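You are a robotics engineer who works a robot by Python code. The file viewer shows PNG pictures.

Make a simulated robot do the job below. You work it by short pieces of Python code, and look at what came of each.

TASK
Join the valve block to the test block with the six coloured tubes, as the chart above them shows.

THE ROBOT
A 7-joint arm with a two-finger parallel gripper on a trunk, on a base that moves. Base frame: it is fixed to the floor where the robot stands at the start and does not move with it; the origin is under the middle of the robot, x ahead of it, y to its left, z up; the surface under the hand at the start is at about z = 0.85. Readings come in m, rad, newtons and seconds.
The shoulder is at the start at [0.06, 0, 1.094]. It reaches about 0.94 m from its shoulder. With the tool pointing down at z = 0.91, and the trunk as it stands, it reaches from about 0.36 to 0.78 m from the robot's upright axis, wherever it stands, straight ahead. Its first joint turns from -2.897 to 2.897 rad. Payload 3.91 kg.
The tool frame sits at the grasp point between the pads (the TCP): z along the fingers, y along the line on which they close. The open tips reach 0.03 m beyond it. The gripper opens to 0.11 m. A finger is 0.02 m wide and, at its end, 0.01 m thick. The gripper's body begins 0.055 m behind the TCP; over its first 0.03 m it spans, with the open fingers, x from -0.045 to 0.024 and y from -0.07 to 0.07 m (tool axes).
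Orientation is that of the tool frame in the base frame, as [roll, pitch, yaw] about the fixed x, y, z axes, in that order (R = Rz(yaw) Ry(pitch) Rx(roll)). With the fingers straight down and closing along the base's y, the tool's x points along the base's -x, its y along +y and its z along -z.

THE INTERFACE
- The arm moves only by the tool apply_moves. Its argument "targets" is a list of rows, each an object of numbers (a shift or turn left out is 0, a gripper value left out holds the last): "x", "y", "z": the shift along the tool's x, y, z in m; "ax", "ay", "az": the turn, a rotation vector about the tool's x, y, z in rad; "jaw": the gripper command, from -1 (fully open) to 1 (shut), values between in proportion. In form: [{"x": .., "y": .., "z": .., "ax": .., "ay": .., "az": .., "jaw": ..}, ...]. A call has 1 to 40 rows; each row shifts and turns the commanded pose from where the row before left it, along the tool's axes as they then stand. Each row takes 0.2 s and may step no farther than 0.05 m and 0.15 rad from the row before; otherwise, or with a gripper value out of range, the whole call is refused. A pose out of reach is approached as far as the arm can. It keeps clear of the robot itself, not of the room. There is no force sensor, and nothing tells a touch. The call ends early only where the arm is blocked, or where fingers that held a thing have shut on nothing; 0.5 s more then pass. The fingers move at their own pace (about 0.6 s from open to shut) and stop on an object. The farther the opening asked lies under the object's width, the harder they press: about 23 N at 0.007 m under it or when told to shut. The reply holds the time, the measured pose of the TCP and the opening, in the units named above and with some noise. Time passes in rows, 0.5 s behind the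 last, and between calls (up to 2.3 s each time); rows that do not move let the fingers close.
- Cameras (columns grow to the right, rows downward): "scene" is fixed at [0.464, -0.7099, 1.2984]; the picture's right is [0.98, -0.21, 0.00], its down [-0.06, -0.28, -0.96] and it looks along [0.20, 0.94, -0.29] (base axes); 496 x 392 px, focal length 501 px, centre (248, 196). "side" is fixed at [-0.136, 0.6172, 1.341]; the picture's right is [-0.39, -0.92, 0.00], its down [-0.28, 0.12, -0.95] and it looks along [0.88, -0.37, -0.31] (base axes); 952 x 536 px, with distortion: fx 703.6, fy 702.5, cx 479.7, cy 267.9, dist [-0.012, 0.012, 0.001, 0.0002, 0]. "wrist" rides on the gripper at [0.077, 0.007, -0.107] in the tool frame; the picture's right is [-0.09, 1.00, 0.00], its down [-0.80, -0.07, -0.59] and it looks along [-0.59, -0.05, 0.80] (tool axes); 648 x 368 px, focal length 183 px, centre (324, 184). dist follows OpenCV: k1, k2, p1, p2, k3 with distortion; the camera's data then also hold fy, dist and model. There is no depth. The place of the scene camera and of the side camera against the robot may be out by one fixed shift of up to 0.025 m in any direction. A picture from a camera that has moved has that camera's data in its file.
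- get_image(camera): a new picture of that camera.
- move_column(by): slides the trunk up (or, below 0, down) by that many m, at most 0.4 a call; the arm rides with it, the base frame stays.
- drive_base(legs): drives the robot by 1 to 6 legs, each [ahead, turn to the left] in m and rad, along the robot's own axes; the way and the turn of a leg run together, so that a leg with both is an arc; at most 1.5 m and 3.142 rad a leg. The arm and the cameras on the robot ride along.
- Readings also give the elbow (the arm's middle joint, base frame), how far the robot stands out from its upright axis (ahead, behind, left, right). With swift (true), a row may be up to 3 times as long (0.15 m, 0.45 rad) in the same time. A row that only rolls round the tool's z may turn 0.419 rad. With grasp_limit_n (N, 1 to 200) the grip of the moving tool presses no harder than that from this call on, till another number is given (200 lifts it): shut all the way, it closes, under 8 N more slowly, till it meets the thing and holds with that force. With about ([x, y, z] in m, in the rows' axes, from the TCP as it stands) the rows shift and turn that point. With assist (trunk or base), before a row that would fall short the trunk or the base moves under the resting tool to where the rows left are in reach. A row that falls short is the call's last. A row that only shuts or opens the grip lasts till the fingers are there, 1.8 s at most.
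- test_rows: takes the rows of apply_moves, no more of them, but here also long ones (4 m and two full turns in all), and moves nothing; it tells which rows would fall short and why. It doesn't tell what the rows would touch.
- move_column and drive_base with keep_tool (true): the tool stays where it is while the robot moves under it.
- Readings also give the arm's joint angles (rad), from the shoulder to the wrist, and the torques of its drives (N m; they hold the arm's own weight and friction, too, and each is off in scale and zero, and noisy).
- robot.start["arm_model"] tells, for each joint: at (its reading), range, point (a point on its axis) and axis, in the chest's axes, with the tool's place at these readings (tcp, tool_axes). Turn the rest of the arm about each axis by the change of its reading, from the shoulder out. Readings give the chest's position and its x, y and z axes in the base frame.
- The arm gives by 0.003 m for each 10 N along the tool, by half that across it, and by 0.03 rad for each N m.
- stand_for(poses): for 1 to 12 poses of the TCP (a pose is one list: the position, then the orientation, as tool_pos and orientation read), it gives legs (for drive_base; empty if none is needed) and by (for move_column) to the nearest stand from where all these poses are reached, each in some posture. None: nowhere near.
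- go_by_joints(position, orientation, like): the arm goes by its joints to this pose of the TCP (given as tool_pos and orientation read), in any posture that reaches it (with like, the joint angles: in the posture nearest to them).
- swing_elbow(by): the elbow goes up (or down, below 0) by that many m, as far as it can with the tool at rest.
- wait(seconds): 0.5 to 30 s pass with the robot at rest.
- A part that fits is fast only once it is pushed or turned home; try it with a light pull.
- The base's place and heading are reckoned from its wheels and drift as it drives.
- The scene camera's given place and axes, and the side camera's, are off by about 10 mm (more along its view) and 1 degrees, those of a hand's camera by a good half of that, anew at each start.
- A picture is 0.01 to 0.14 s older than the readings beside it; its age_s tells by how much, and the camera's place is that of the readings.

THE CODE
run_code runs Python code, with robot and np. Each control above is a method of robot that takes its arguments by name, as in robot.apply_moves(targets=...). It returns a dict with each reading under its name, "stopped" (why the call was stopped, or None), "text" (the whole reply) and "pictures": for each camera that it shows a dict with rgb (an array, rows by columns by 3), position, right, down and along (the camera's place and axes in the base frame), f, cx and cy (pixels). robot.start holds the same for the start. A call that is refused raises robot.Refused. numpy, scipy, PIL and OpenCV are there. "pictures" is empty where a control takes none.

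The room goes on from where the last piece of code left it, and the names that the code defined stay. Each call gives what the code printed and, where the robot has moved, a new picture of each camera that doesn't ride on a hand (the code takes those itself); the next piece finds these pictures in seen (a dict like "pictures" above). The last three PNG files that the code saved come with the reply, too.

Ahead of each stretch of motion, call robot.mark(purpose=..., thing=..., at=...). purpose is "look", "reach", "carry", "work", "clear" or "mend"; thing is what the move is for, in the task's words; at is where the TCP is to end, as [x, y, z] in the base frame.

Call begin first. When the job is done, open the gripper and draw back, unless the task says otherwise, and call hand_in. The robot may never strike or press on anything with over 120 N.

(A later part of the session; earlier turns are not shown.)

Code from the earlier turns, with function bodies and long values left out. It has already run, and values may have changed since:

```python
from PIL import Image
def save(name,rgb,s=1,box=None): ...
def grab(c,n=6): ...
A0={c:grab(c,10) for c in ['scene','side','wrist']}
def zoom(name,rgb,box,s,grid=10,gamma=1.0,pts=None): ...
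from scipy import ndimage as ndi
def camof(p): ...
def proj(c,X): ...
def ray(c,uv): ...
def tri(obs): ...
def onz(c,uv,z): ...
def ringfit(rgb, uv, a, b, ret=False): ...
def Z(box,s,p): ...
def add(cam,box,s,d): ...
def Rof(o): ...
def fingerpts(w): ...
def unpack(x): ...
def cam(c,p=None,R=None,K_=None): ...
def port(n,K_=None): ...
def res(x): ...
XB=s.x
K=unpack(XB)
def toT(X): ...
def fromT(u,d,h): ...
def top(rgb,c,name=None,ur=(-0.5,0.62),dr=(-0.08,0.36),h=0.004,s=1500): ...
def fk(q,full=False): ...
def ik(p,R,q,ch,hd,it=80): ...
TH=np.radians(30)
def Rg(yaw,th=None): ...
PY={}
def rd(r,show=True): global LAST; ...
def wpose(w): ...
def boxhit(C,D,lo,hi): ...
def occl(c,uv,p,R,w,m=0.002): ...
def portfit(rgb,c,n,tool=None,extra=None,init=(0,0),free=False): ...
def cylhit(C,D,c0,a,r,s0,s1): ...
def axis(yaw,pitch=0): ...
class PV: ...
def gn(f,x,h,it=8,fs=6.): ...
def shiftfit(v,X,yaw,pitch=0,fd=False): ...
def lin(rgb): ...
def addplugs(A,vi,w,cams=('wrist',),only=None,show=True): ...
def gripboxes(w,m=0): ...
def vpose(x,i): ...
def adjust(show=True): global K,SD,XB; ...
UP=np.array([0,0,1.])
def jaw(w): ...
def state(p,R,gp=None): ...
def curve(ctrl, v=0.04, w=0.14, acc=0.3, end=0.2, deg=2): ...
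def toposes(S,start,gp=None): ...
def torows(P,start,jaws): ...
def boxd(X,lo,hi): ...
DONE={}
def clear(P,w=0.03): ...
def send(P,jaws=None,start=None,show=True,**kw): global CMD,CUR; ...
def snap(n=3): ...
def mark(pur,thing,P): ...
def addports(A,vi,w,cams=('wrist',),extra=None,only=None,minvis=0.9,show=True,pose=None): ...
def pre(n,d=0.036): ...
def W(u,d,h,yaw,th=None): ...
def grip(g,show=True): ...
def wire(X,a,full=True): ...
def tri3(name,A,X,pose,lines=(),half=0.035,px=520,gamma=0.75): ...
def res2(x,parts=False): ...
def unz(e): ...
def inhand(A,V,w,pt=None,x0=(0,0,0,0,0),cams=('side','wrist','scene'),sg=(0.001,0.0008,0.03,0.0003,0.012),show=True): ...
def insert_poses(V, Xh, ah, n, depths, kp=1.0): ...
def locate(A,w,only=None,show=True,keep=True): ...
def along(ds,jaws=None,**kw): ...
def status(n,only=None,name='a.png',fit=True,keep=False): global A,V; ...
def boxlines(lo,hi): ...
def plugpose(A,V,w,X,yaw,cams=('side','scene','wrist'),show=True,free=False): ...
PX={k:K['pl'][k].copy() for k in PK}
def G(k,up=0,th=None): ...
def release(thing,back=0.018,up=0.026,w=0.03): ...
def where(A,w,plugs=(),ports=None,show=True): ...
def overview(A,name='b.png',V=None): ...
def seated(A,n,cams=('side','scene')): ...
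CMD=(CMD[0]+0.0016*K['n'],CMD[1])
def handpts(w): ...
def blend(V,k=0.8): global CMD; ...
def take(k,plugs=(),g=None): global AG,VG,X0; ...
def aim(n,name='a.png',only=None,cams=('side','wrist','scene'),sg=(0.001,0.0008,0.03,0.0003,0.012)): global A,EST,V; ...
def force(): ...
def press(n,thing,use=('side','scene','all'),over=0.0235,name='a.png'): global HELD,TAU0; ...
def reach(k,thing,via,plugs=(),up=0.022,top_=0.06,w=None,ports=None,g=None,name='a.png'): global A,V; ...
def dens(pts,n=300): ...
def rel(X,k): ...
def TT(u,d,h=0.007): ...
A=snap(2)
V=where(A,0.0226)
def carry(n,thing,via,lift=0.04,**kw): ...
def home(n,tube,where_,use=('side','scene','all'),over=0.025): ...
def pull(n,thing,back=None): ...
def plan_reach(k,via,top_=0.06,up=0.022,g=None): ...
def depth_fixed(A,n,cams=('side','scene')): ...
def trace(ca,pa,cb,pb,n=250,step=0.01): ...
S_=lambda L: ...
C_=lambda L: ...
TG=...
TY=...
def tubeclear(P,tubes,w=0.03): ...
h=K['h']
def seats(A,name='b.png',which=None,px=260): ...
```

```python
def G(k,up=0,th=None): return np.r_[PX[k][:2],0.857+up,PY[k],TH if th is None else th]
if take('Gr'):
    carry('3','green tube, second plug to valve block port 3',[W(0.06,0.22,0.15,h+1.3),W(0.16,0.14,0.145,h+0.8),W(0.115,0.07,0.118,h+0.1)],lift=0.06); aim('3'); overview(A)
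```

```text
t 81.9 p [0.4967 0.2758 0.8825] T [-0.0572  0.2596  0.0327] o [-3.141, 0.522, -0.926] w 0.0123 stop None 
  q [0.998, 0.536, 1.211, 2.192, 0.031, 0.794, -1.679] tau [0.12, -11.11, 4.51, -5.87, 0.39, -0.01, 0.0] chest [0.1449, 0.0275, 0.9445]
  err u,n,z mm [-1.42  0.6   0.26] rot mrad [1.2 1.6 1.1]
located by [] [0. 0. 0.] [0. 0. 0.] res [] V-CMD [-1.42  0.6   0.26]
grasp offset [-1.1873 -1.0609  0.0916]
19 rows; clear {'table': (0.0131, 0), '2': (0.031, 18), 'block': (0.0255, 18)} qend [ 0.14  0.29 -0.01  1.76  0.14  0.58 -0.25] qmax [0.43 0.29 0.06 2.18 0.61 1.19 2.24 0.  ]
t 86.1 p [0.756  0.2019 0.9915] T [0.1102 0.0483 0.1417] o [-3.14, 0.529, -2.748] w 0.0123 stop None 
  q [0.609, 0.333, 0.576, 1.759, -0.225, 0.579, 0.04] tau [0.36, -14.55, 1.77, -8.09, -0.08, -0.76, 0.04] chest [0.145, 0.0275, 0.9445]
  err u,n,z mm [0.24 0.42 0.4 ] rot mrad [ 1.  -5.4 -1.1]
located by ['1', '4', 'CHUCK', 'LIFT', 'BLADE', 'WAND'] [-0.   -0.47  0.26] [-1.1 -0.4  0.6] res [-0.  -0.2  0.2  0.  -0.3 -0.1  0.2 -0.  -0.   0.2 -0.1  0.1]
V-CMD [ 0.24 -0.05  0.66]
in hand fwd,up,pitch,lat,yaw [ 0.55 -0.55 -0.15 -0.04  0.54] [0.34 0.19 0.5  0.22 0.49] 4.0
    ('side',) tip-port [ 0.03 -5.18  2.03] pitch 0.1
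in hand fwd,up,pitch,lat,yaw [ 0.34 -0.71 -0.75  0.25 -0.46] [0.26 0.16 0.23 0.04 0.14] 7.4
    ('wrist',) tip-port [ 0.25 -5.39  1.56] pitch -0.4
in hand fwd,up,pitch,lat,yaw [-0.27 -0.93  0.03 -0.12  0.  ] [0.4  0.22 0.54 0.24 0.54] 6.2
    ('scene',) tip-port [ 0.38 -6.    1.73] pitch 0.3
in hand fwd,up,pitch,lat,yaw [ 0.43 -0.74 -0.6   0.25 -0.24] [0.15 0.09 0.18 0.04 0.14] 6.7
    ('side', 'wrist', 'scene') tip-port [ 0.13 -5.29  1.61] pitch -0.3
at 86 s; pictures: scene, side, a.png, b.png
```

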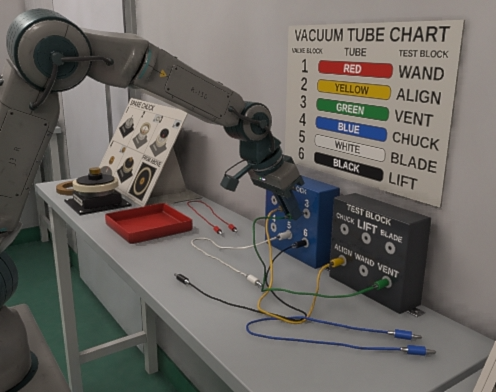

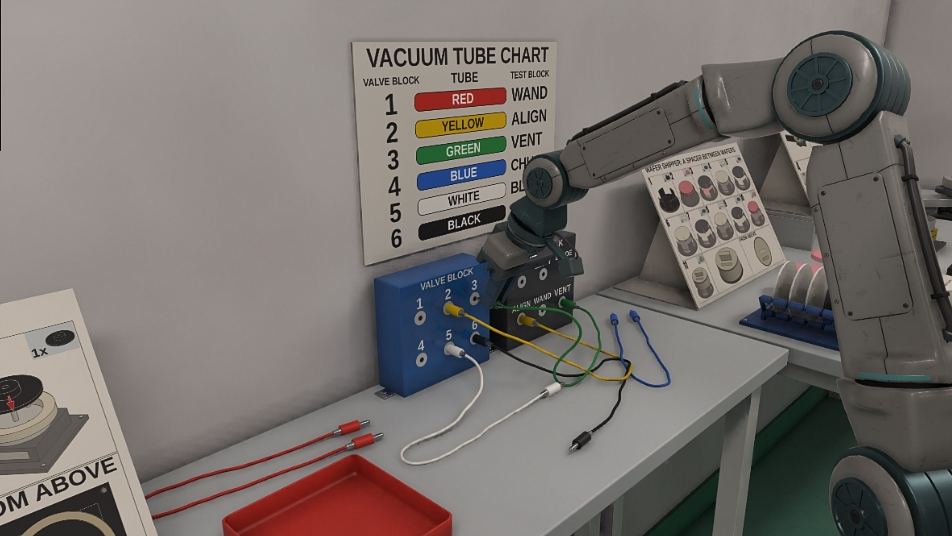

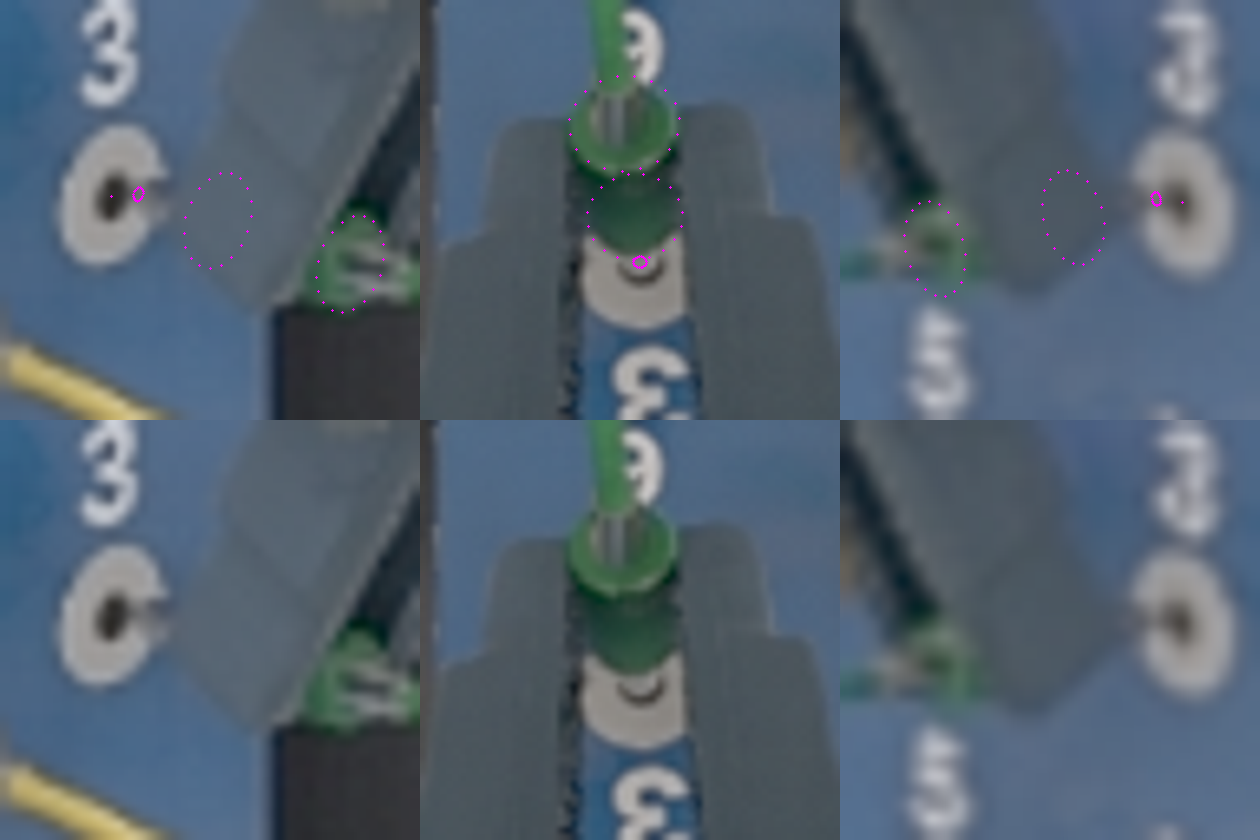

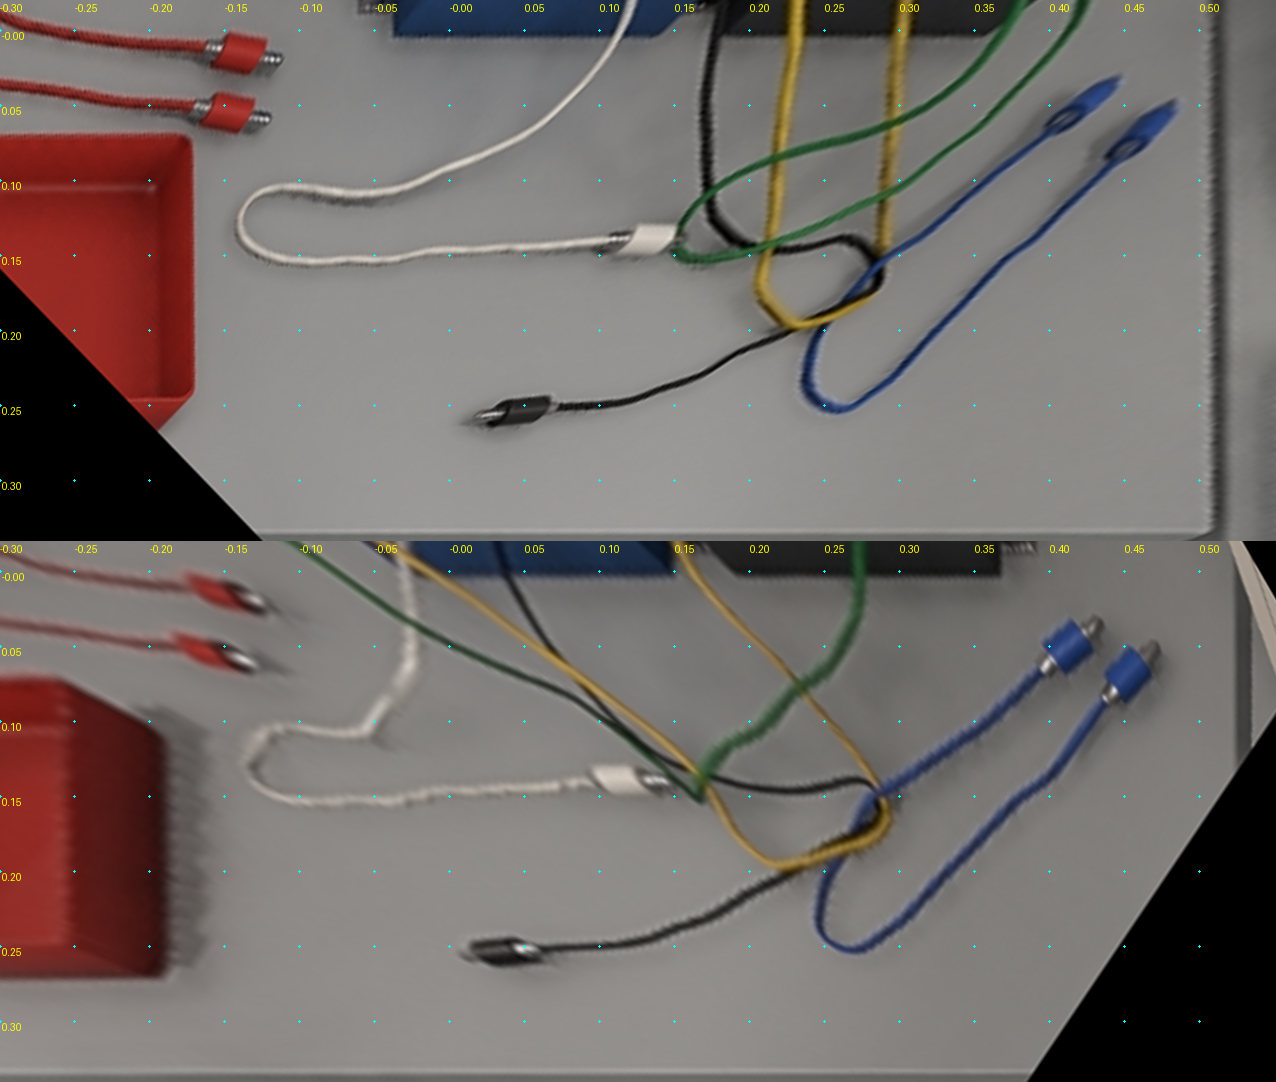

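```python
home('3','green','valve block port 3')
zoom('a.png',A['scene']['rgb'],(215,185,345,315),9,20,gamma=0.8)
zoom('b.png',A['side']['rgb'],(440,280,640,420),7,20,gamma=0.8)
```

```text
t 88.0 p [0.7763 0.2108 0.9904] T [0.1098 0.0261 0.1406] o [-3.139, 0.509, -2.756] w 0.0124 stop None 
  q [0.545, 0.403, 0.539, 1.658, -0.269, 0.635, 0.082] tau [-1.21, -14.82, 3.62, -13.59, -0.01, -4.81, 0.04] chest [0.1422, 0.0268, 0.9432]
  err u,n,z mm [-0.16 -7.88  0.38] rot mrad [ 2.9 18.8  5.6]
force 19.5
located by ['1', '4', 'CHUCK', 'LIFT', 'BLADE', 'WAND'] [-0.12 -0.29 -0.17] [-0.5 -0.6  1.4] res [ 0.1 -0.3 -0.  -0.  -0.3 -0.1 -0.1 -0.1  0.1  0.1  0.2  0.2]
tip by hand [-0.06 16.34 -0.59]
in hand fwd,up,pitch,lat,yaw [ 0.6  -0.75 -1.42 -0.17 -0.75] [0.13 0.09 0.27 0.05 0.19] 4.8
tip by fit [ 0.58 16.68 -1.2 ]
t 88.8 p [0.7755 0.2109 0.9896] T [0.1094 0.0268 0.1398] o [-3.139, 0.531, -2.753] w 0.0123 stop None 
  q [0.555, 0.384, 0.543, 1.691, -0.262, 0.597, 0.079] tau [-0.06, -16.13, 2.53, -7.15, 0.23, 0.15, -0.02] chest [0.1461, 0.0285, 0.9434]
  err u,n,z mm [-0.56  2.59 -0.42] rot mrad [ 1.4 -3.2  3. ]
force -4.2
located by ['1', '4', 'CHUCK', 'LIFT', 'BLADE', 'WAND'] [ 0.36 -0.29 -0.12] [-0.5  0.6 -1. ] res [-0.1  0.1  0.1  0.1  0.2 -0.2  0.2 -0.   0.   0.2 -0.4 -0.2]
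tip by hand [-0.01 16.19 -0.43]
HOLDS 3
at 89 s; pictures: scene, side, a.png, b.png
```

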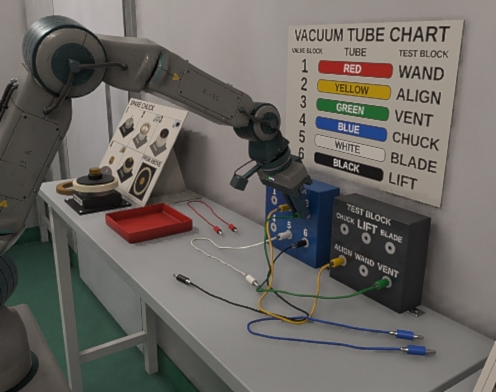

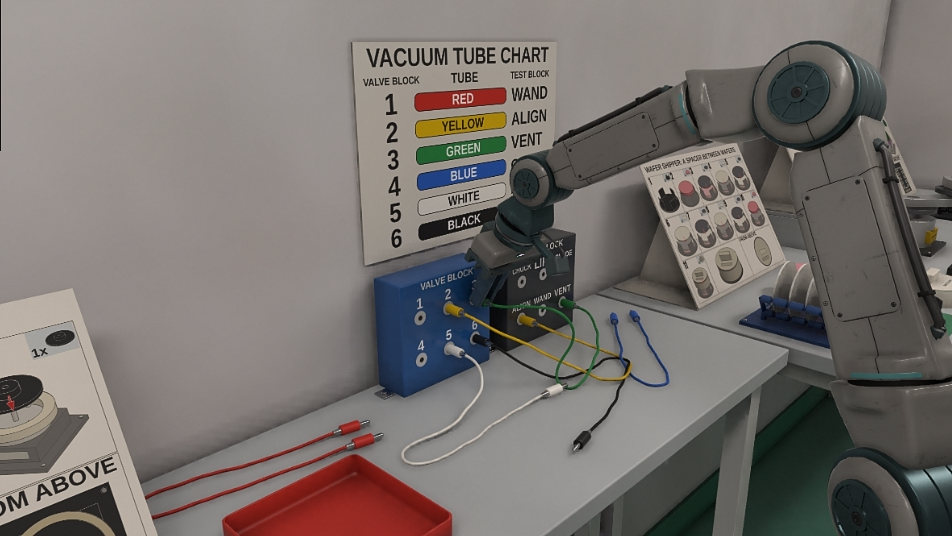

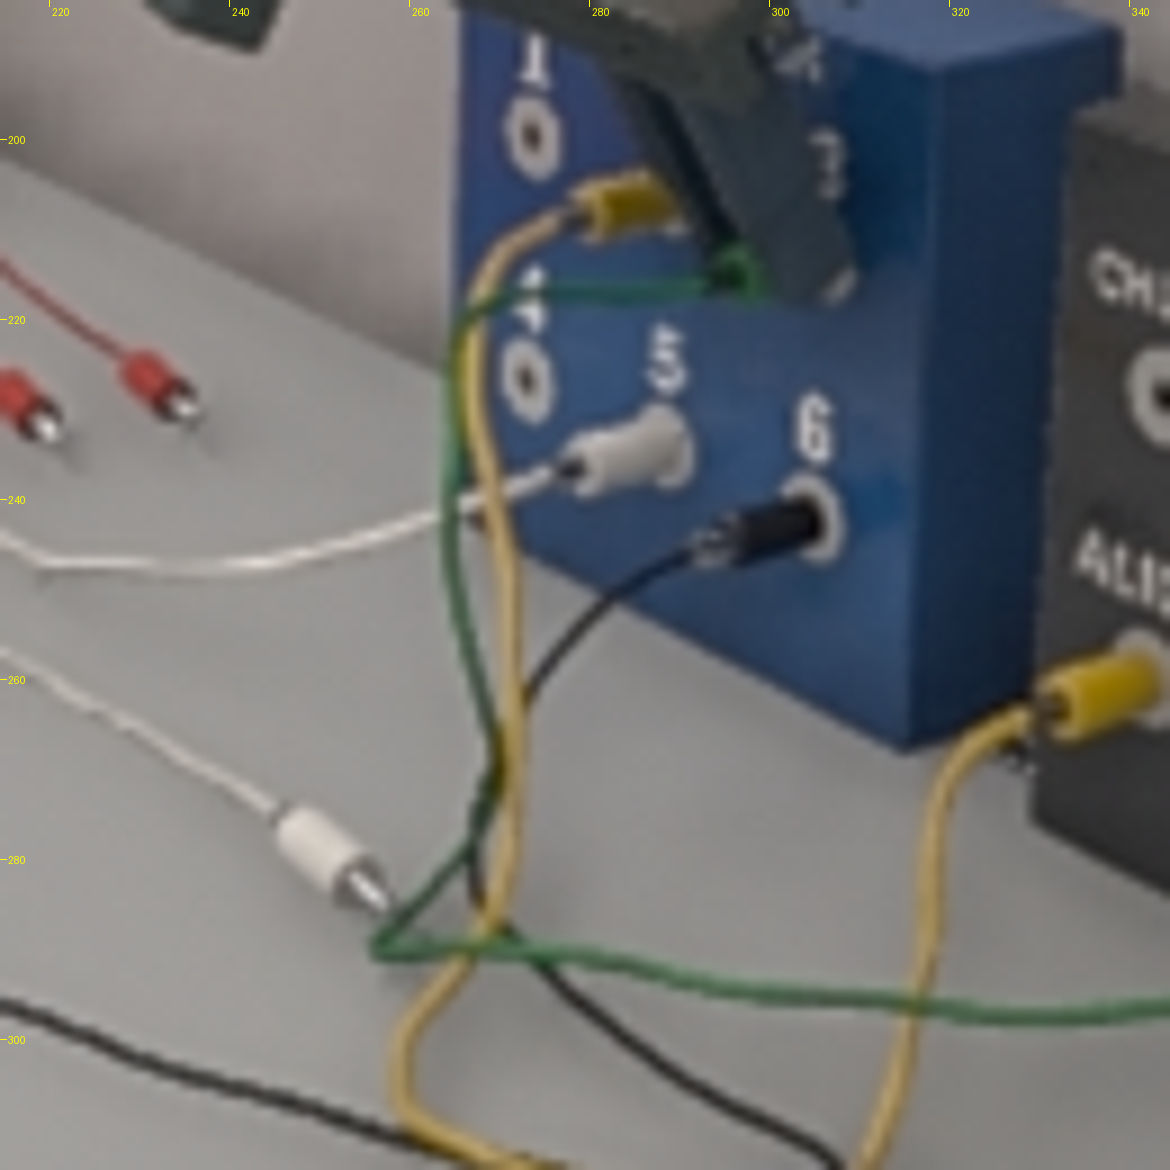

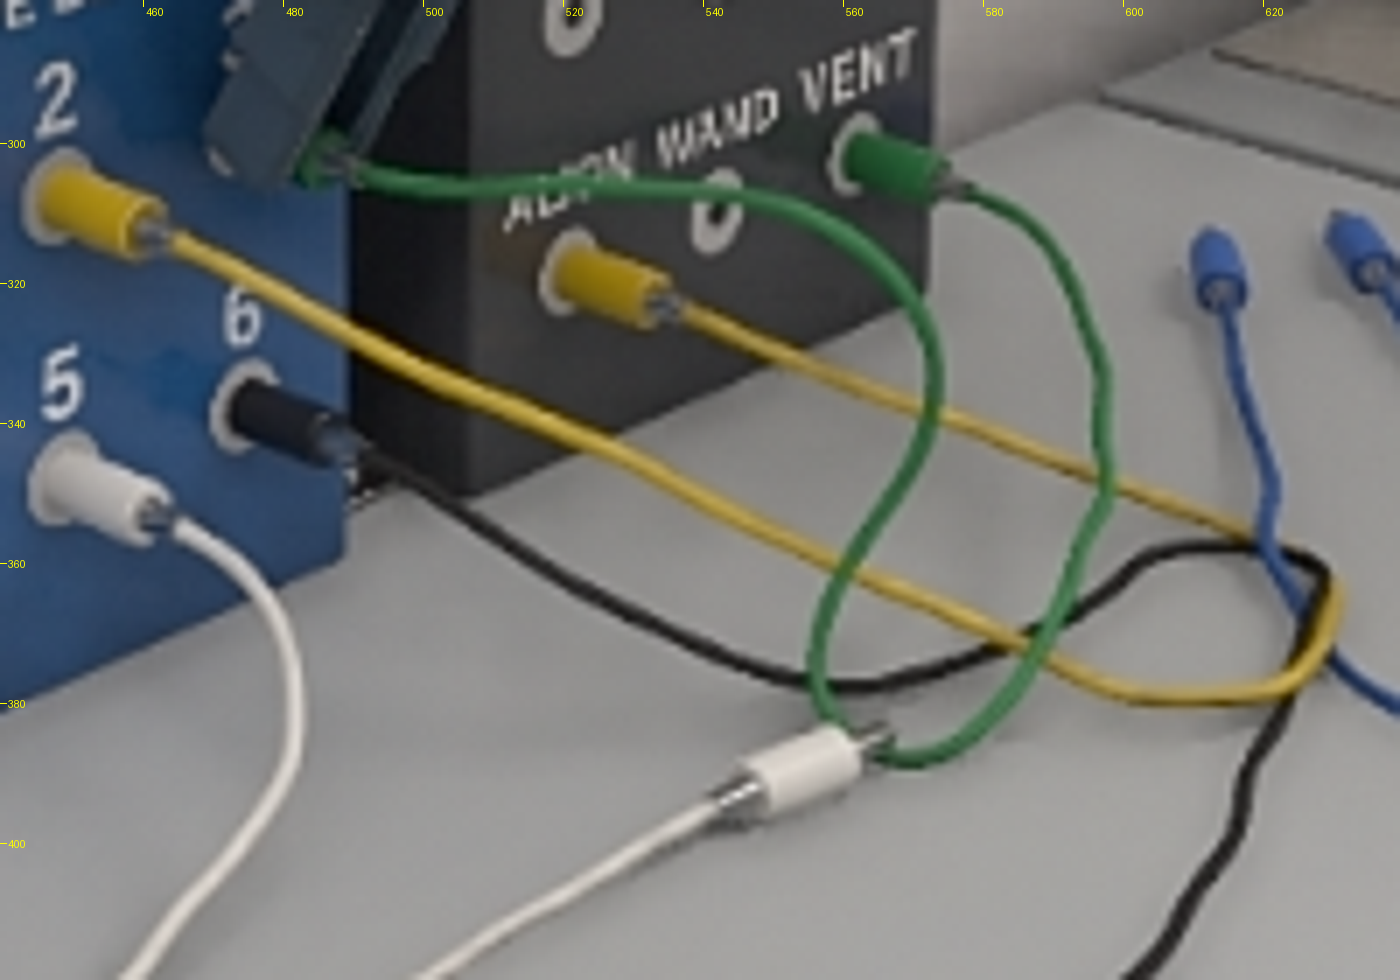

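```python
PX['Wn'],PY['Wn']=plugpose(A,V,0.0127,PX['Wn'],PY['Wn'],('side','scene'))
S_=lambda L:[Z((440,280),7,p) for p in L]; C_=lambda L:[Z((215,185),9,p) for p in L]
TG=trace(K['side'],S_([(358,175),(430,188),(560,186),(700,190),(800,213),(880,265),(928,340),(932,410),(900,485),(850,565),(817,650),(828,712),(875,752),(925,760),(990,718),(1045,640),(1090,530),(1107,470)]),
 K['scene'],C_([(712,285),(620,291),(530,291),(480,308),(457,360),(451,460),(452,560),(470,660),(495,750),(478,830),(430,900),(378,948),(450,950),(560,955),(680,987),(830,1000),(920,1008)]))
TY=trace(K['side'],S_([(172,240),(280,297),(400,360),(520,412),(640,467),(780,540),(900,595),(1020,648),(1130,695),(1230,695),(1290,680),(1335,610)]),
 K['scene'],C_([(562,220),(510,250),(478,300),(472,380),(490,480),(510,590),(514,720),(508,850),(488,935),(430,1005),(402,1065),(425,1120),(520,1165)]))
print(np.c_[toT(TG),rel(TG,'Wn')][:30:2])
tubeclear(toposes([G('Wn',u) for u in (0.08,0.06,0.05,0.04,0.03,0.02,0.01,0)],CMD),dict(g=TG,y=TY),0.028)
f=axis(PY['Wn']); g=G('Wn')
s1=state(*CMD)+np.r_[-0.018*K['n']+0.03*UP,0,0]
via=[W(0.06,0.08,0.16,h-0.3),W(0.04,0.15,0.11,h-1.3)]
ctrl=via+[g+np.r_[-0.04*f+0.04*UP,0,0],g+np.r_[-0.012*f+0.02*UP,0,0]]
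P=toposes(np.r_[[s1],curve([s1]+ctrl),[g]],CMD); clear(P); tubeclear(P,dict(g=TG,y=TY),0.028)
```

```text
plug ['side', 'scene'] T [0.122  0.1466 0.0064] moved [-0.19 -3.83  0.  ] yaw -74.1 pitch [] rms 10.4
[[  0.1095   0.0386   0.1136 -24.7    105.9    107.2   ]
 [  0.1087   0.0583   0.1167 -23.3     86.2    110.3   ]
 [  0.1104   0.0776   0.1213 -19.4     67.2    114.9   ]
 [  0.116    0.0964   0.1253 -11.7     49.2    118.9   ]
 [  0.1259   0.1136   0.1261   0.1     33.3    119.8   ]
 [  0.1394   0.1276   0.1219  15.1     20.8    115.5   ]
 [  0.1524   0.1381   0.1111  29.2     11.9    104.7   ]
 [  0.1622   0.1451   0.0953  39.8      6.1     88.9   ]
 [  0.1673   0.1454   0.0762  44.9      6.3     69.8   ]
 [  0.1678   0.1391   0.0573  44.6     12.7     51.    ]
 [  0.1616   0.1322   0.0397  37.7     18.8     33.3   ]
 [  0.153    0.1293   0.022   28.8     20.7     15.6   ]
 [  0.1483   0.1382   0.0057  25.1     11.4     -0.7   ]
 [  0.1542   0.1558   0.0018  33.      -5.5     -4.6   ]
 [  0.1705   0.1631   0.0097  50.1    -10.8      3.3   ]]
g [8, 16, 16, 8, 3, 7, 11, 14]
y [27, 19, 16, 12, 7, 3, 1, -2]
18 rows; clear {'block': (0.024, 0), '2': (0.0265, 1), '3': (0.0199, 0), 'table': (0.0017, 17)} qend [-0.08  0.46 -0.01  1.85 -0.61  1.03  2.12] qmax [0.23 0.46 0.03 1.88 0.61 1.14 2.12 0.  ]
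g [27, 26, 24, 23, 31, 37, 42, 49, 57, 65, 69, 68, 66, 59, 34, 20, 16, 14]
y [39, 36, 33, 37, 42, 46, 47, 48, 48, 49, 49, 47, 43, 36, 22, 10, 6, -2]
at 89 s; pictures: none, as the robot has not moved
```

```python
def reach2(k,thing,ctrl,plugs=(),w=None,name='a.png',refit=True):
    global A,V
    P=toposes(curve([state(*CMD)]+ctrl),CMD); clear(P)
    mark('reach',thing,toposes([G(k)],CMD)[0]); r=send(P,None if w is None else jaw(w))
    A=snap(); V=where(A,r['width'],[k]+list(plugs)); print('off',unz(state(*V)[:3]-ctrl[-1][:3]))
    plugpose(A,V,r['width'],PX[k],PY[k],free=True)
    if refit: PX[k],PY[k]=plugpose(A,V,r['width'],PX[k],PY[k])
    tri3(name,A,PX[k],V,wire(PX[k],axis(PY[k])),half=0.06,px=460)
release('green tube, plug in port 3',up=0.03)
reach2('Wn','white tube, second plug',ctrl)
```

```text
err u,n,z mm [-1.81 -1.11 -0.82] rot mrad [-3.6  1.8  0. ]
16 rows; clear {'block': (0.0288, 0), '2': (0.0265, 0), '3': (0.0211, 0), 'table': (0.0217, 15)} qend [-0.1   0.43 -0.    1.82 -0.59  1.08  2.1 ] qmax [0.23 0.43 0.02 1.88 0.61 1.14 2.1  0.  ]
t 94.0 p [0.6612 0.1797 0.9022] T [0.0945 0.1444 0.0524] o [-3.136, 0.52, 1.851] w 0.0306 stop None 
  q [0.084, 0.447, 0.229, 1.819, -0.675, 1.133, 2.178] tau [0.53, -17.29, 0.36, -6.86, -0.47, 0.23, 0.05] chest [0.1449, 0.0291, 0.9438]
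  err u,n,z mm [-1.81 -0.71 -0.04] rot mrad [ 4.6  3.6 -1.7]
located by ['Wn'] [ 0.07  0.88 -0.13] [ 0.1 -0.2  0.1] res [ 0.7 -0.2] V-CMD [-1.75  0.17 -0.17]
off [-1.85  0.05 -0.22]
plug ['side', 'scene', 'wrist'] T [0.1221 0.1466 0.0059] moved [ 0.08  0.   -0.5 ] yaw -74.4 pitch [1.] rms 8.9
plug ['side', 'scene', 'wrist'] T [0.1214 0.1465 0.0064] moved [-0.61  0.12  0.  ] yaw -74.2 pitch [] rms 8.9
at 94 s; pictures: scene, side, a.png
```

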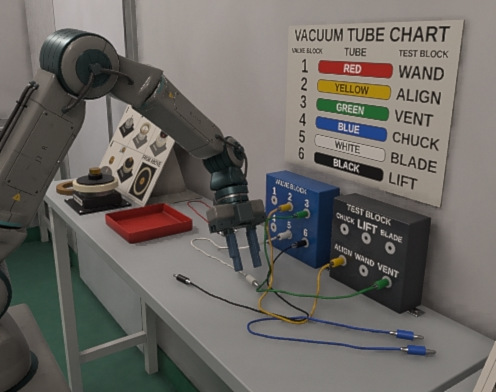

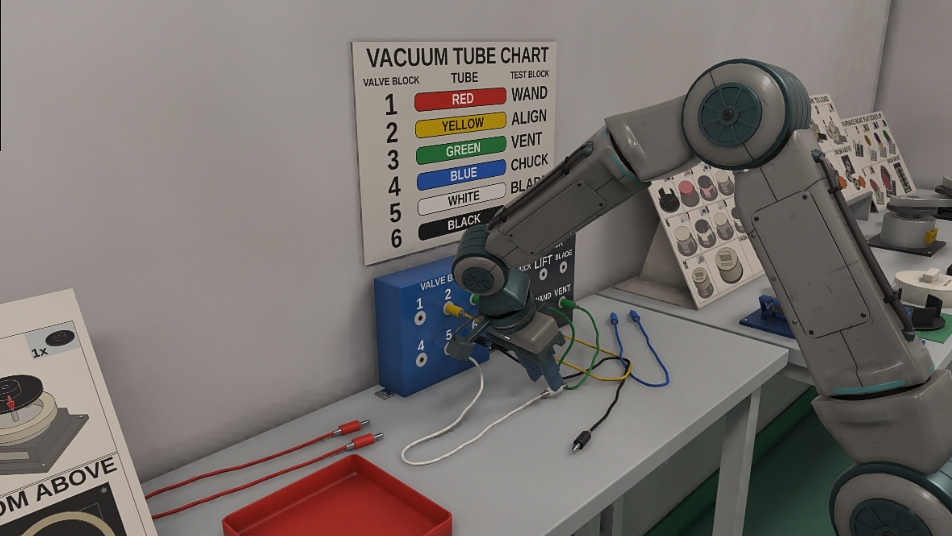

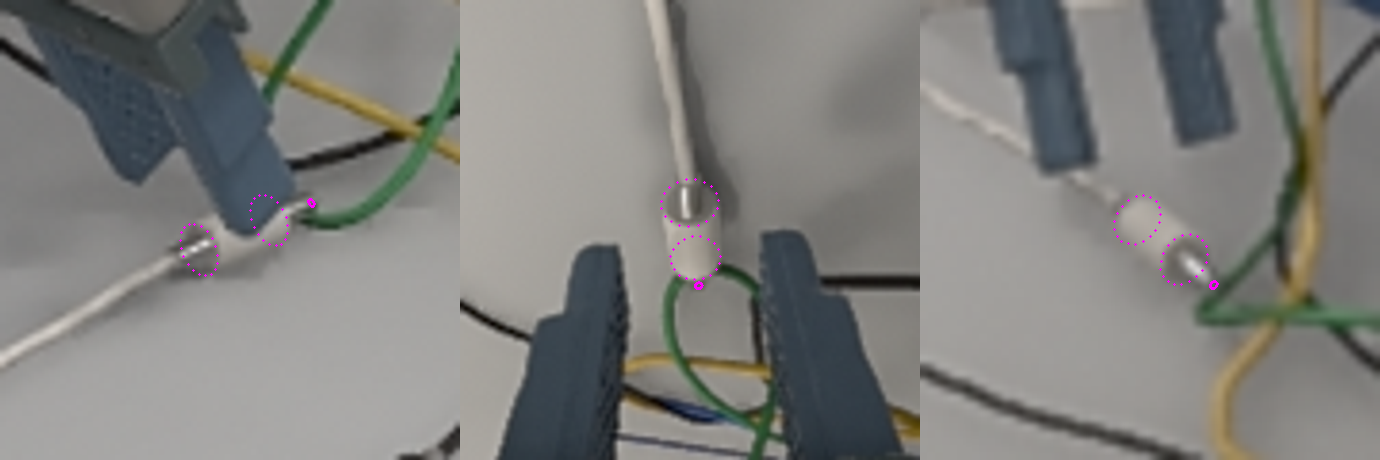

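```python
def carry2(n,thing,ctrl,tubes=None,go=True,s0=None,**kw):
    s0=state(*CMD) if s0 is None else s0; e=pre(n)+np.r_[-X0[0]*K['n']+(-0.0003-X0[1])*UP,0,0]
    S=curve([s0]+ctrl+[e],**kw); P=toposes(S,CMD); clear(P,0.014)
    if tubes: tubeclear(P,tubes,0.014)
    if go: mark('carry',thing,toposes([pre(n,0.013)],CMD)[0]); return send(P)
if take('Wn'):
    s0=state(*CMD)
    ctrl=[W(0.095,0.175,0.04,s0[3]),W(0.16,0.245,0.10,h-1.3),W(0.30,0.19,0.118,h-0.5),W(0.33,0.075,0.116,h)]
    carry2('BLADE','white tube, second plug to test block port BLADE',ctrl,dict(g=TG,y=TY)); aim('BLADE')
```

```text
t 95.5 p [0.6648 0.1674 0.8831] T [0.1072 0.1457 0.0333] o [3.139, 0.526, 1.848] w 0.0126 stop None 
  q [0.091, 0.468, 0.208, 1.85, -0.705, 1.075, 2.201] tau [-0.37, -17.17, 0.54, -6.68, -0.47, 0.27, 0.03] chest [0.1449, 0.0291, 0.9438]
  err u,n,z mm [-0.38 -0.89  0.86] rot mrad [-3.7 -2.4 -1.9]
located by [] [0. 0. 0.] [0. 0. 0.] res [] V-CMD [-0.38 -0.89  0.86]
grasp offset [ 0.2161 -1.7165 -0.1377]
18 rows; clear {'table': (0.0093, 0), 'block': (0.0269, 17)} qend [ 0.56  0.49  0.    1.46  0.39  0.78 -0.78] qmax [0.59 0.49 0.01 2.19 0.66 1.05 2.13 0.  ]
g [19, 24, 37, 54, 60, 65, 70, 75, 83, 94, 97, 94, 94, 96, 107, 120, 130, 135]
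y [7, 29, 61, 82, 93, 95, 95, 95, 97, 98, 103, 111, 122, 136, 156, 174, 179, 179]
t 99.6 p [ 0.8385 -0.0013  0.9891] T [0.3295 0.0497 0.1393] o [-3.14, 0.526, -2.75] w 0.0126 stop None 
  q [0.677, 0.492, 0.18, 1.468, 0.262, 0.749, -0.695] tau [0.47, -19.17, 1.18, -8.51, 0.28, -0.66, 0.05] chest [0.144, 0.0285, 0.9448]
  err u,n,z mm [-0.41  0.36 -1.66] rot mrad [ 2.  -2.4  0.7]
located by ['4', 'CHUCK', 'LIFT', 'WAND'] [ 0.69 -0.81  0.13] [0.1 0.3 1.8] res [ 0.2 -0.   0.2 -0.1 -0.3 -0.  -0.3  0.1]
V-CMD [ 0.27 -0.45 -1.53]
in hand fwd,up,pitch,lat,yaw [ 0.35 -1.36 -1.99  0.    0.37] [0.21 0.2  0.54 0.19 0.48] 4.5
    ('side',) tip-port [ 0.1  -7.28 -2.38] pitch -1.9
in hand fwd,up,pitch,lat,yaw [ 1.31 -1.37 -0.8  -0.17  0.01] [0.29 0.19 0.3  0.07 0.24] 6.5
    ('wrist',) tip-port [ 0.46 -6.3  -1.79] pitch -0.7
in hand fwd,up,pitch,lat,yaw [ 0.55 -0.83  0.06  0.01  0.1 ] [0.3  0.18 0.53 0.22 0.44] 5.9
    ('scene',) tip-port [ 0.23 -7.06 -0.82] pitch 0.2
in hand fwd,up,pitch,lat,yaw [ 0.47 -0.87 -0.7  -0.08  0.28] [0.11 0.08 0.25 0.06 0.2 ] 6.1
    ('side', 'wrist', 'scene') tip-port [ 0.23 -7.14 -1.24] pitch -0.6
at 100 s; pictures: scene, side, a.png
```

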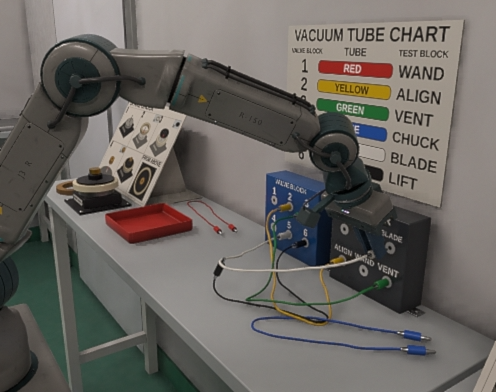

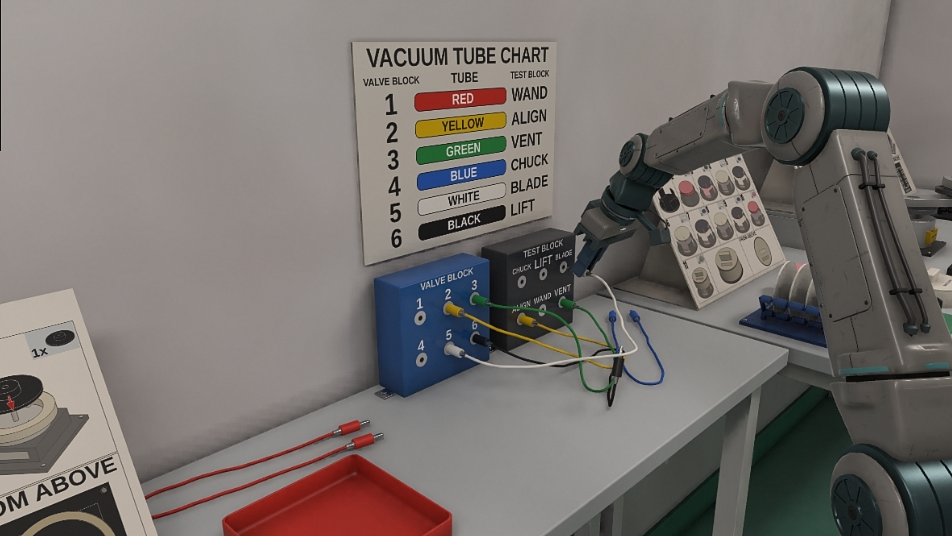

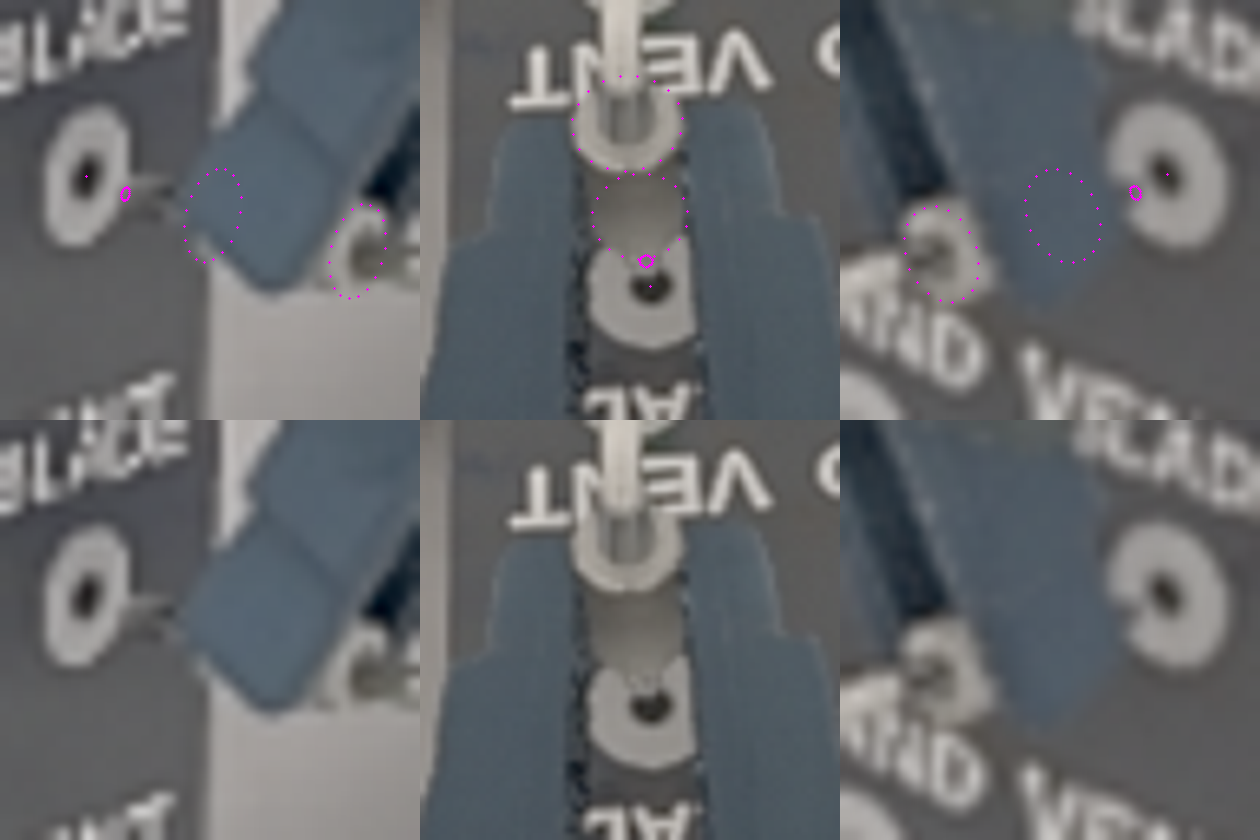

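```python
zoom('c.png',A['scene']['rgb'],(190,230,300,340),5,20,gamma=0.8)
home('BLADE','white','test block port BLADE')
zoom('a.png',A['scene']['rgb'],(185,190,450,370),6,20,gamma=0.8)
zoom('b.png',A['side']['rgb'],(435,255,685,425),6,20,gamma=0.8)
```

```text
t 101.6 p [0.861  0.0071 0.9914] T [0.3304 0.0257 0.1416] o [3.133, 0.516, -2.75] w 0.0125 stop None 
  q [0.634, 0.559, 0.164, 1.351, 0.236, 0.803, -0.649] tau [-2.34, -21.55, 2.92, -14.64, 1.25, -4.66, 0.2] chest [0.1444, 0.0268, 0.9453]
  err u,n,z mm [ 0.54 -7.    1.26] rot mrad [-11.4  22.9  -2.5]
force 20.6
located by ['CHUCK', 'LIFT', 'WAND'] [-0.14  0.43 -0.68] [-0.6 -0.8 -0.1] res [-0.3 -0.3  0.4 -0.3 -0.1  0.4]
tip by hand [-0.14 17.83 -0.39]
in hand fwd,up,pitch,lat,yaw [-0.57 -0.64  0.33 -0.24 -0.74] [0.06 0.1  0.36 0.05 0.21] 3.3
tip by fit [ 0.59 16.82  0.6 ]
at 102 s; pictures: scene, side, c.png, a.png, b.png
```

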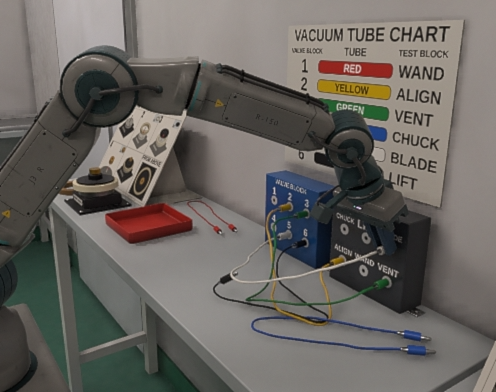

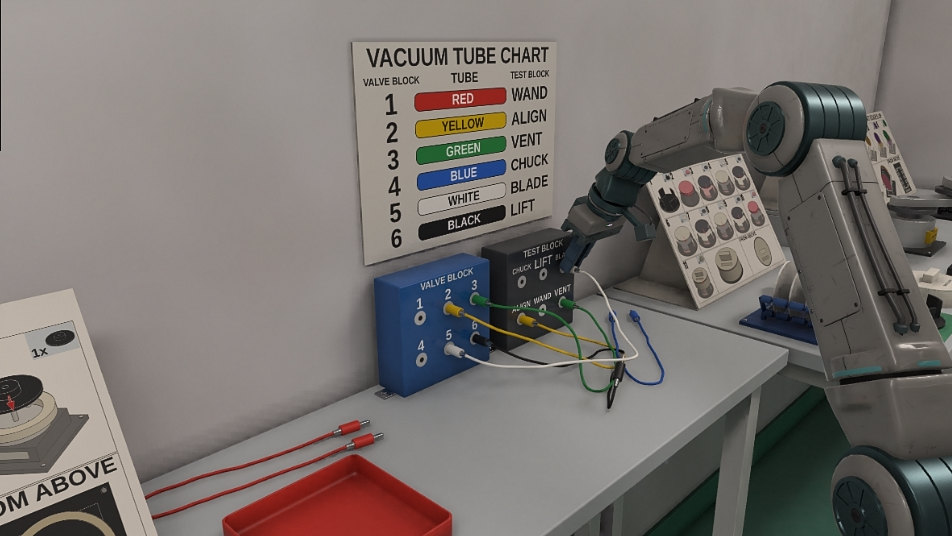

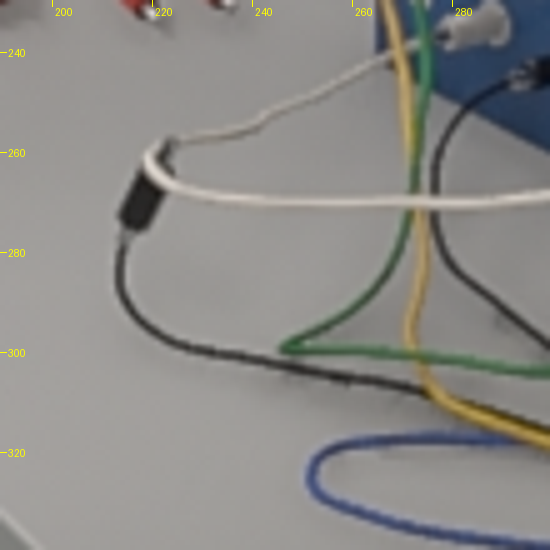

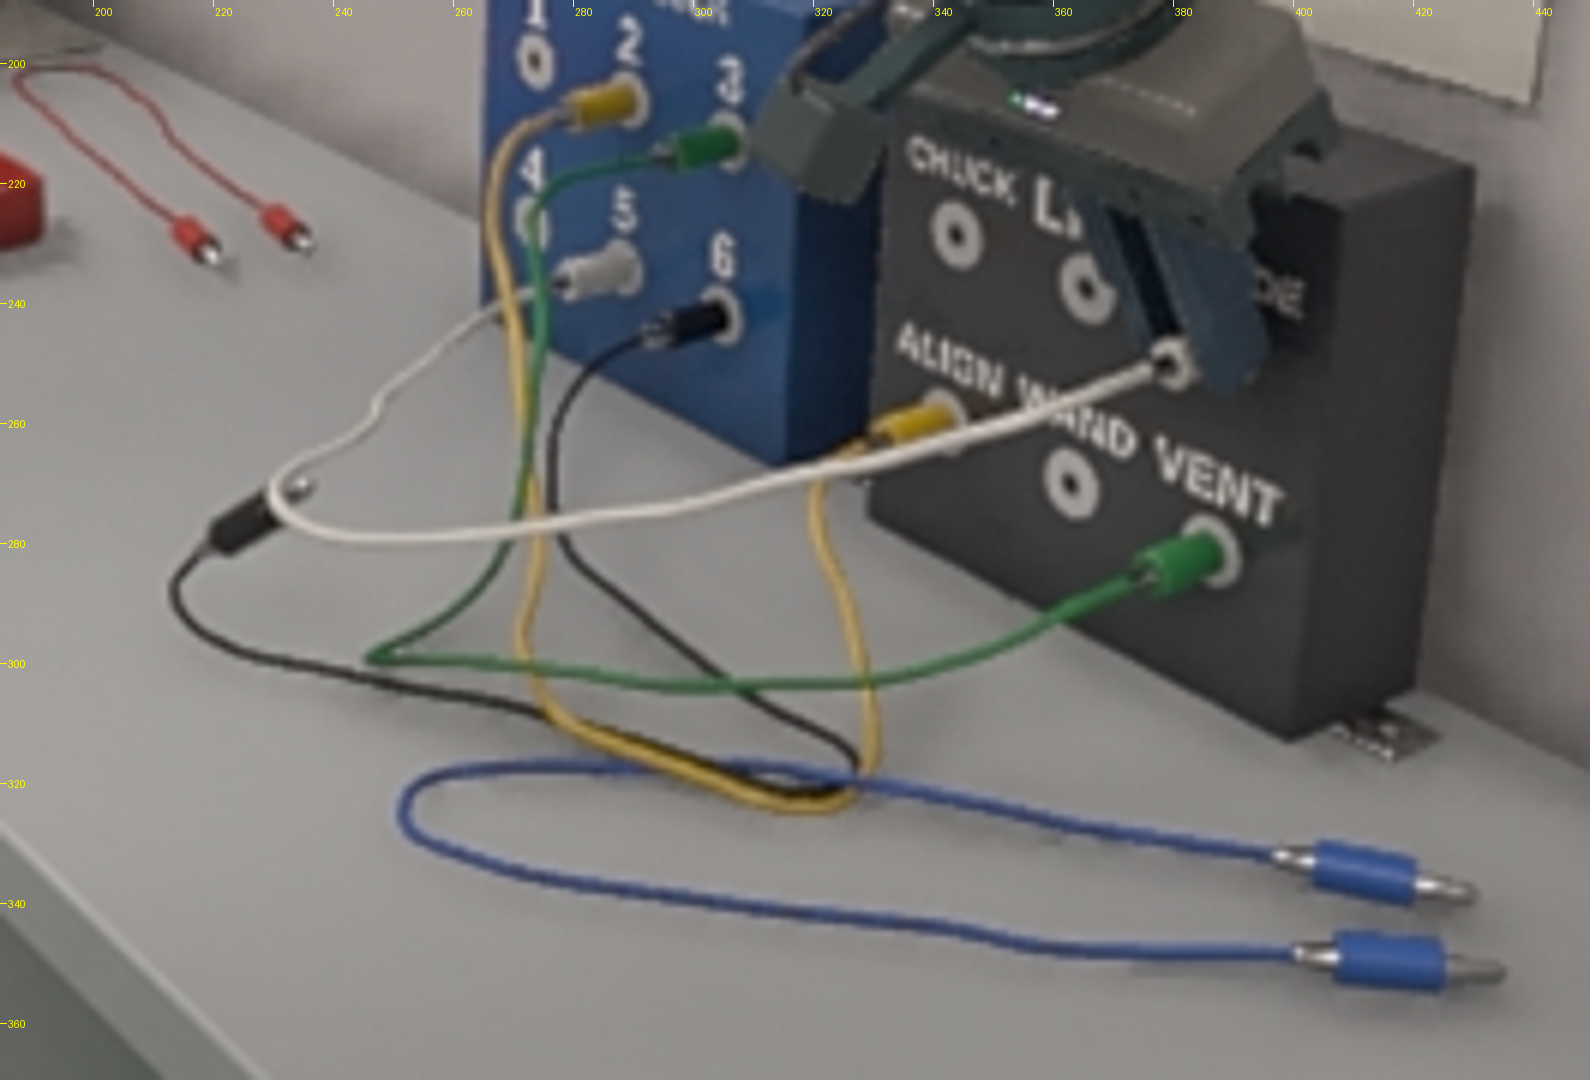

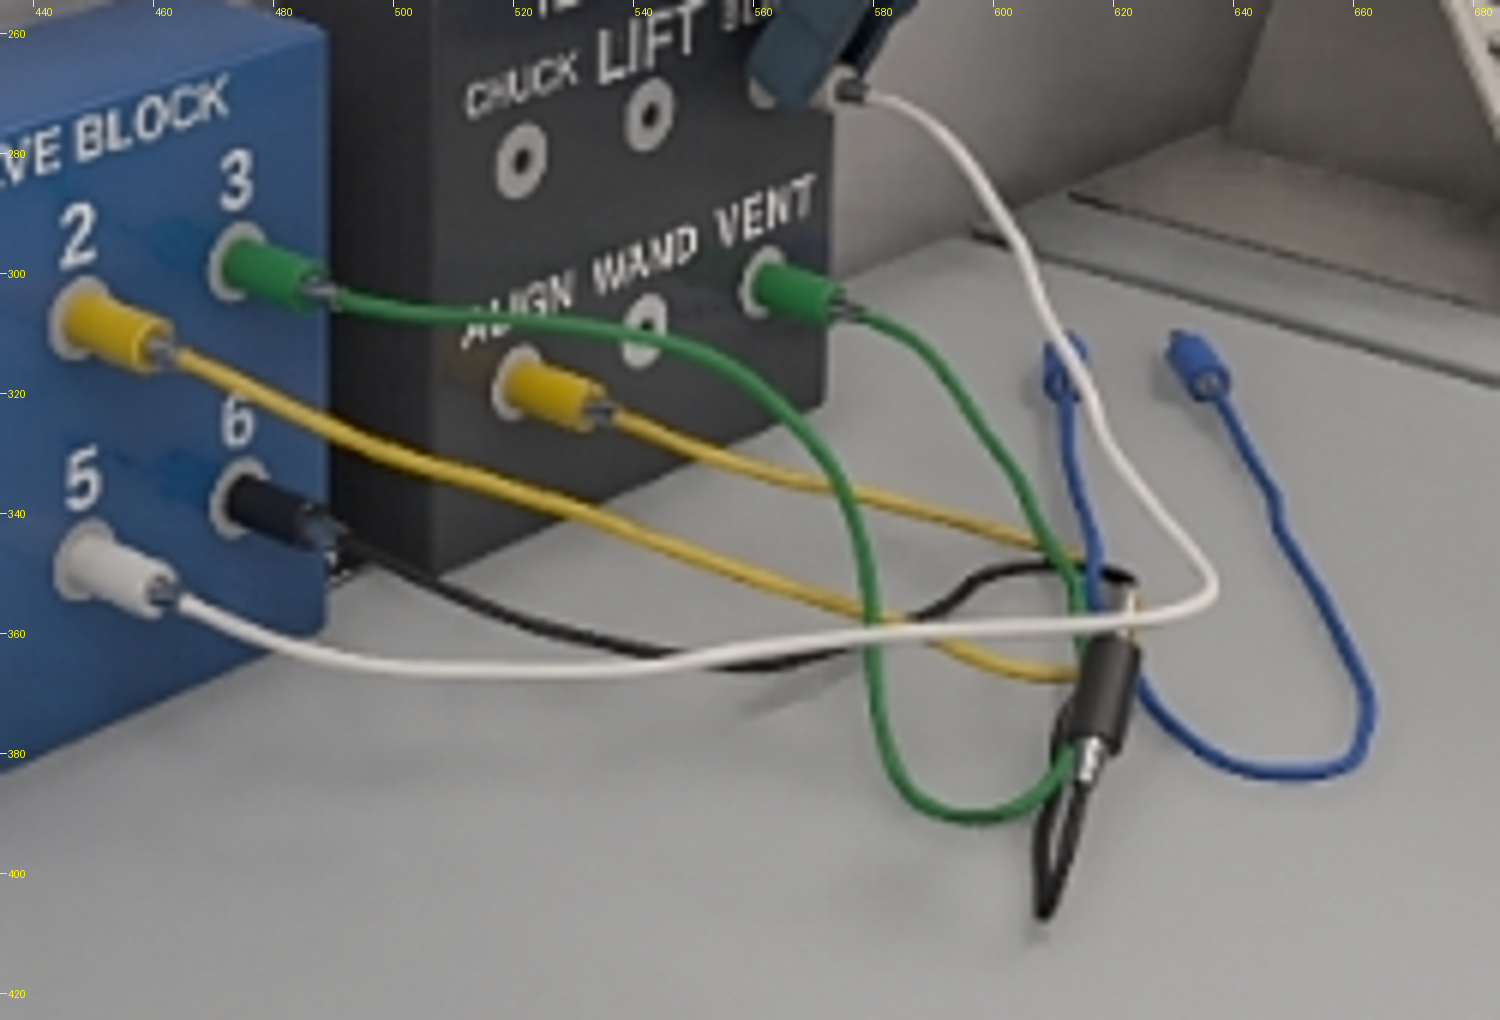

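```python
depth_fixed(A,'BLADE')
pull('BLADE','white tube, light pull on the plug in test block port BLADE',back=0.0105); depth_fixed(A,'BLADE')
A=snap(5)
S_=lambda L:[Z((435,255),6,p) for p in L]; C_=lambda L:[Z((185,190),6,p) for p in L]
def tr(a,b): return tri([(K['side'],S_([a])[0]),(K['scene'],C_([b])[0])])
Xc,e1=tr((1106,695),(245,524)); Xt,e2=tr((1127,585),(313,485)); Xf,e3=tr((1087,783),(203,550))
print(toT(Xc),toT(Xt),toT(Xf),e1,e2,e3)
def plug5(A,V,w,X,a,cams=('side','scene','wrist')):
    vs=[];used=[]
    for c in cams:
        v=PV(lin(A[c]['rgb']),cam(c,*V),X,a,(V[0],V[1],w),ss=3)
        if v.good and v.fing<0.3 and v.area>15: vs.append(v);used.append(c)
    g=lambda x:(x[:3],axis(x[3],x[4])); x=np.r_[X,np.arctan2(a[1],a[0]),np.arcsin(a[2])]
    for i in range(3):
        x,rms,sg=gn(lambda x:np.concatenate([v.res(*g(x)) for v in vs]),x,np.array([3e-4]*3+[0.02]*2),6)
        for v in vs: v.setmask(*g(x))
    print('plug',used,'T',toT(x[:3]),'moved',unz(x[:3]-X),'yaw rel',np.degrees(x[3]-K['h']).round(1),'pitch',np.degrees(x[4]).round(1),'rms',round(rms,1))
    return g(x)
a=(Xt-Xf)/np.linalg.norm(Xt-Xf)
XK,aK=plug5(A,V,0.0127,Xc,a,('side','scene'))
zoom('a.png',A['scene']['rgb'],(185,190,450,370),6,20,gamma=0.8)
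zoom('b.png',A['side']['rgb'],(560,295,685,425),6,20,gamma=0.8)
```

```text
depth by fixed cameras [16.96 16.19]
t 103.4 p [0.8603 0.0082 0.9902] T [0.3291 0.026  0.1404] o [3.141, 0.543, -2.749] w 0.0125 stop None 
  q [0.648, 0.539, 0.175, 1.389, 0.251, 0.757, -0.667] tau [1.27, -21.5, 0.29, -7.34, -0.08, 0.7, 0.02] chest [0.1456, 0.0283, 0.9446]
  err u,n,z mm [-0.74  3.27  0.06] rot mrad [-3.9 -4.1 -3.4]
force -6.8
located by ['CHUCK', 'LIFT', 'WAND'] [ 0.68  0.4  -0.29] [-0.7 -0.6 -0.2] res [-0.1 -0.3  0.1  0.  -0.2  0.2]
tip by hand [-0.29 18.29 -0.04]
depth by fixed cameras [17.47 16.89]
[0.1613 0.2305 0.0524] [0.1826 0.2208 0.0705] [0.1457 0.2363 0.0382] [ 0.0752  0.1293  0.1102 -0.1609] [-0.0616 -0.112  -0.0874  0.1348] [-0.1136 -0.1877 -0.1702  0.2392]
plug ['side', 'scene'] T [0.16   0.231  0.0607] moved [-1.35 -0.54  8.27] yaw rel -49.3 pitch 62.4 rms 20.6
at 104 s; pictures: scene, side, a.png, b.png
```

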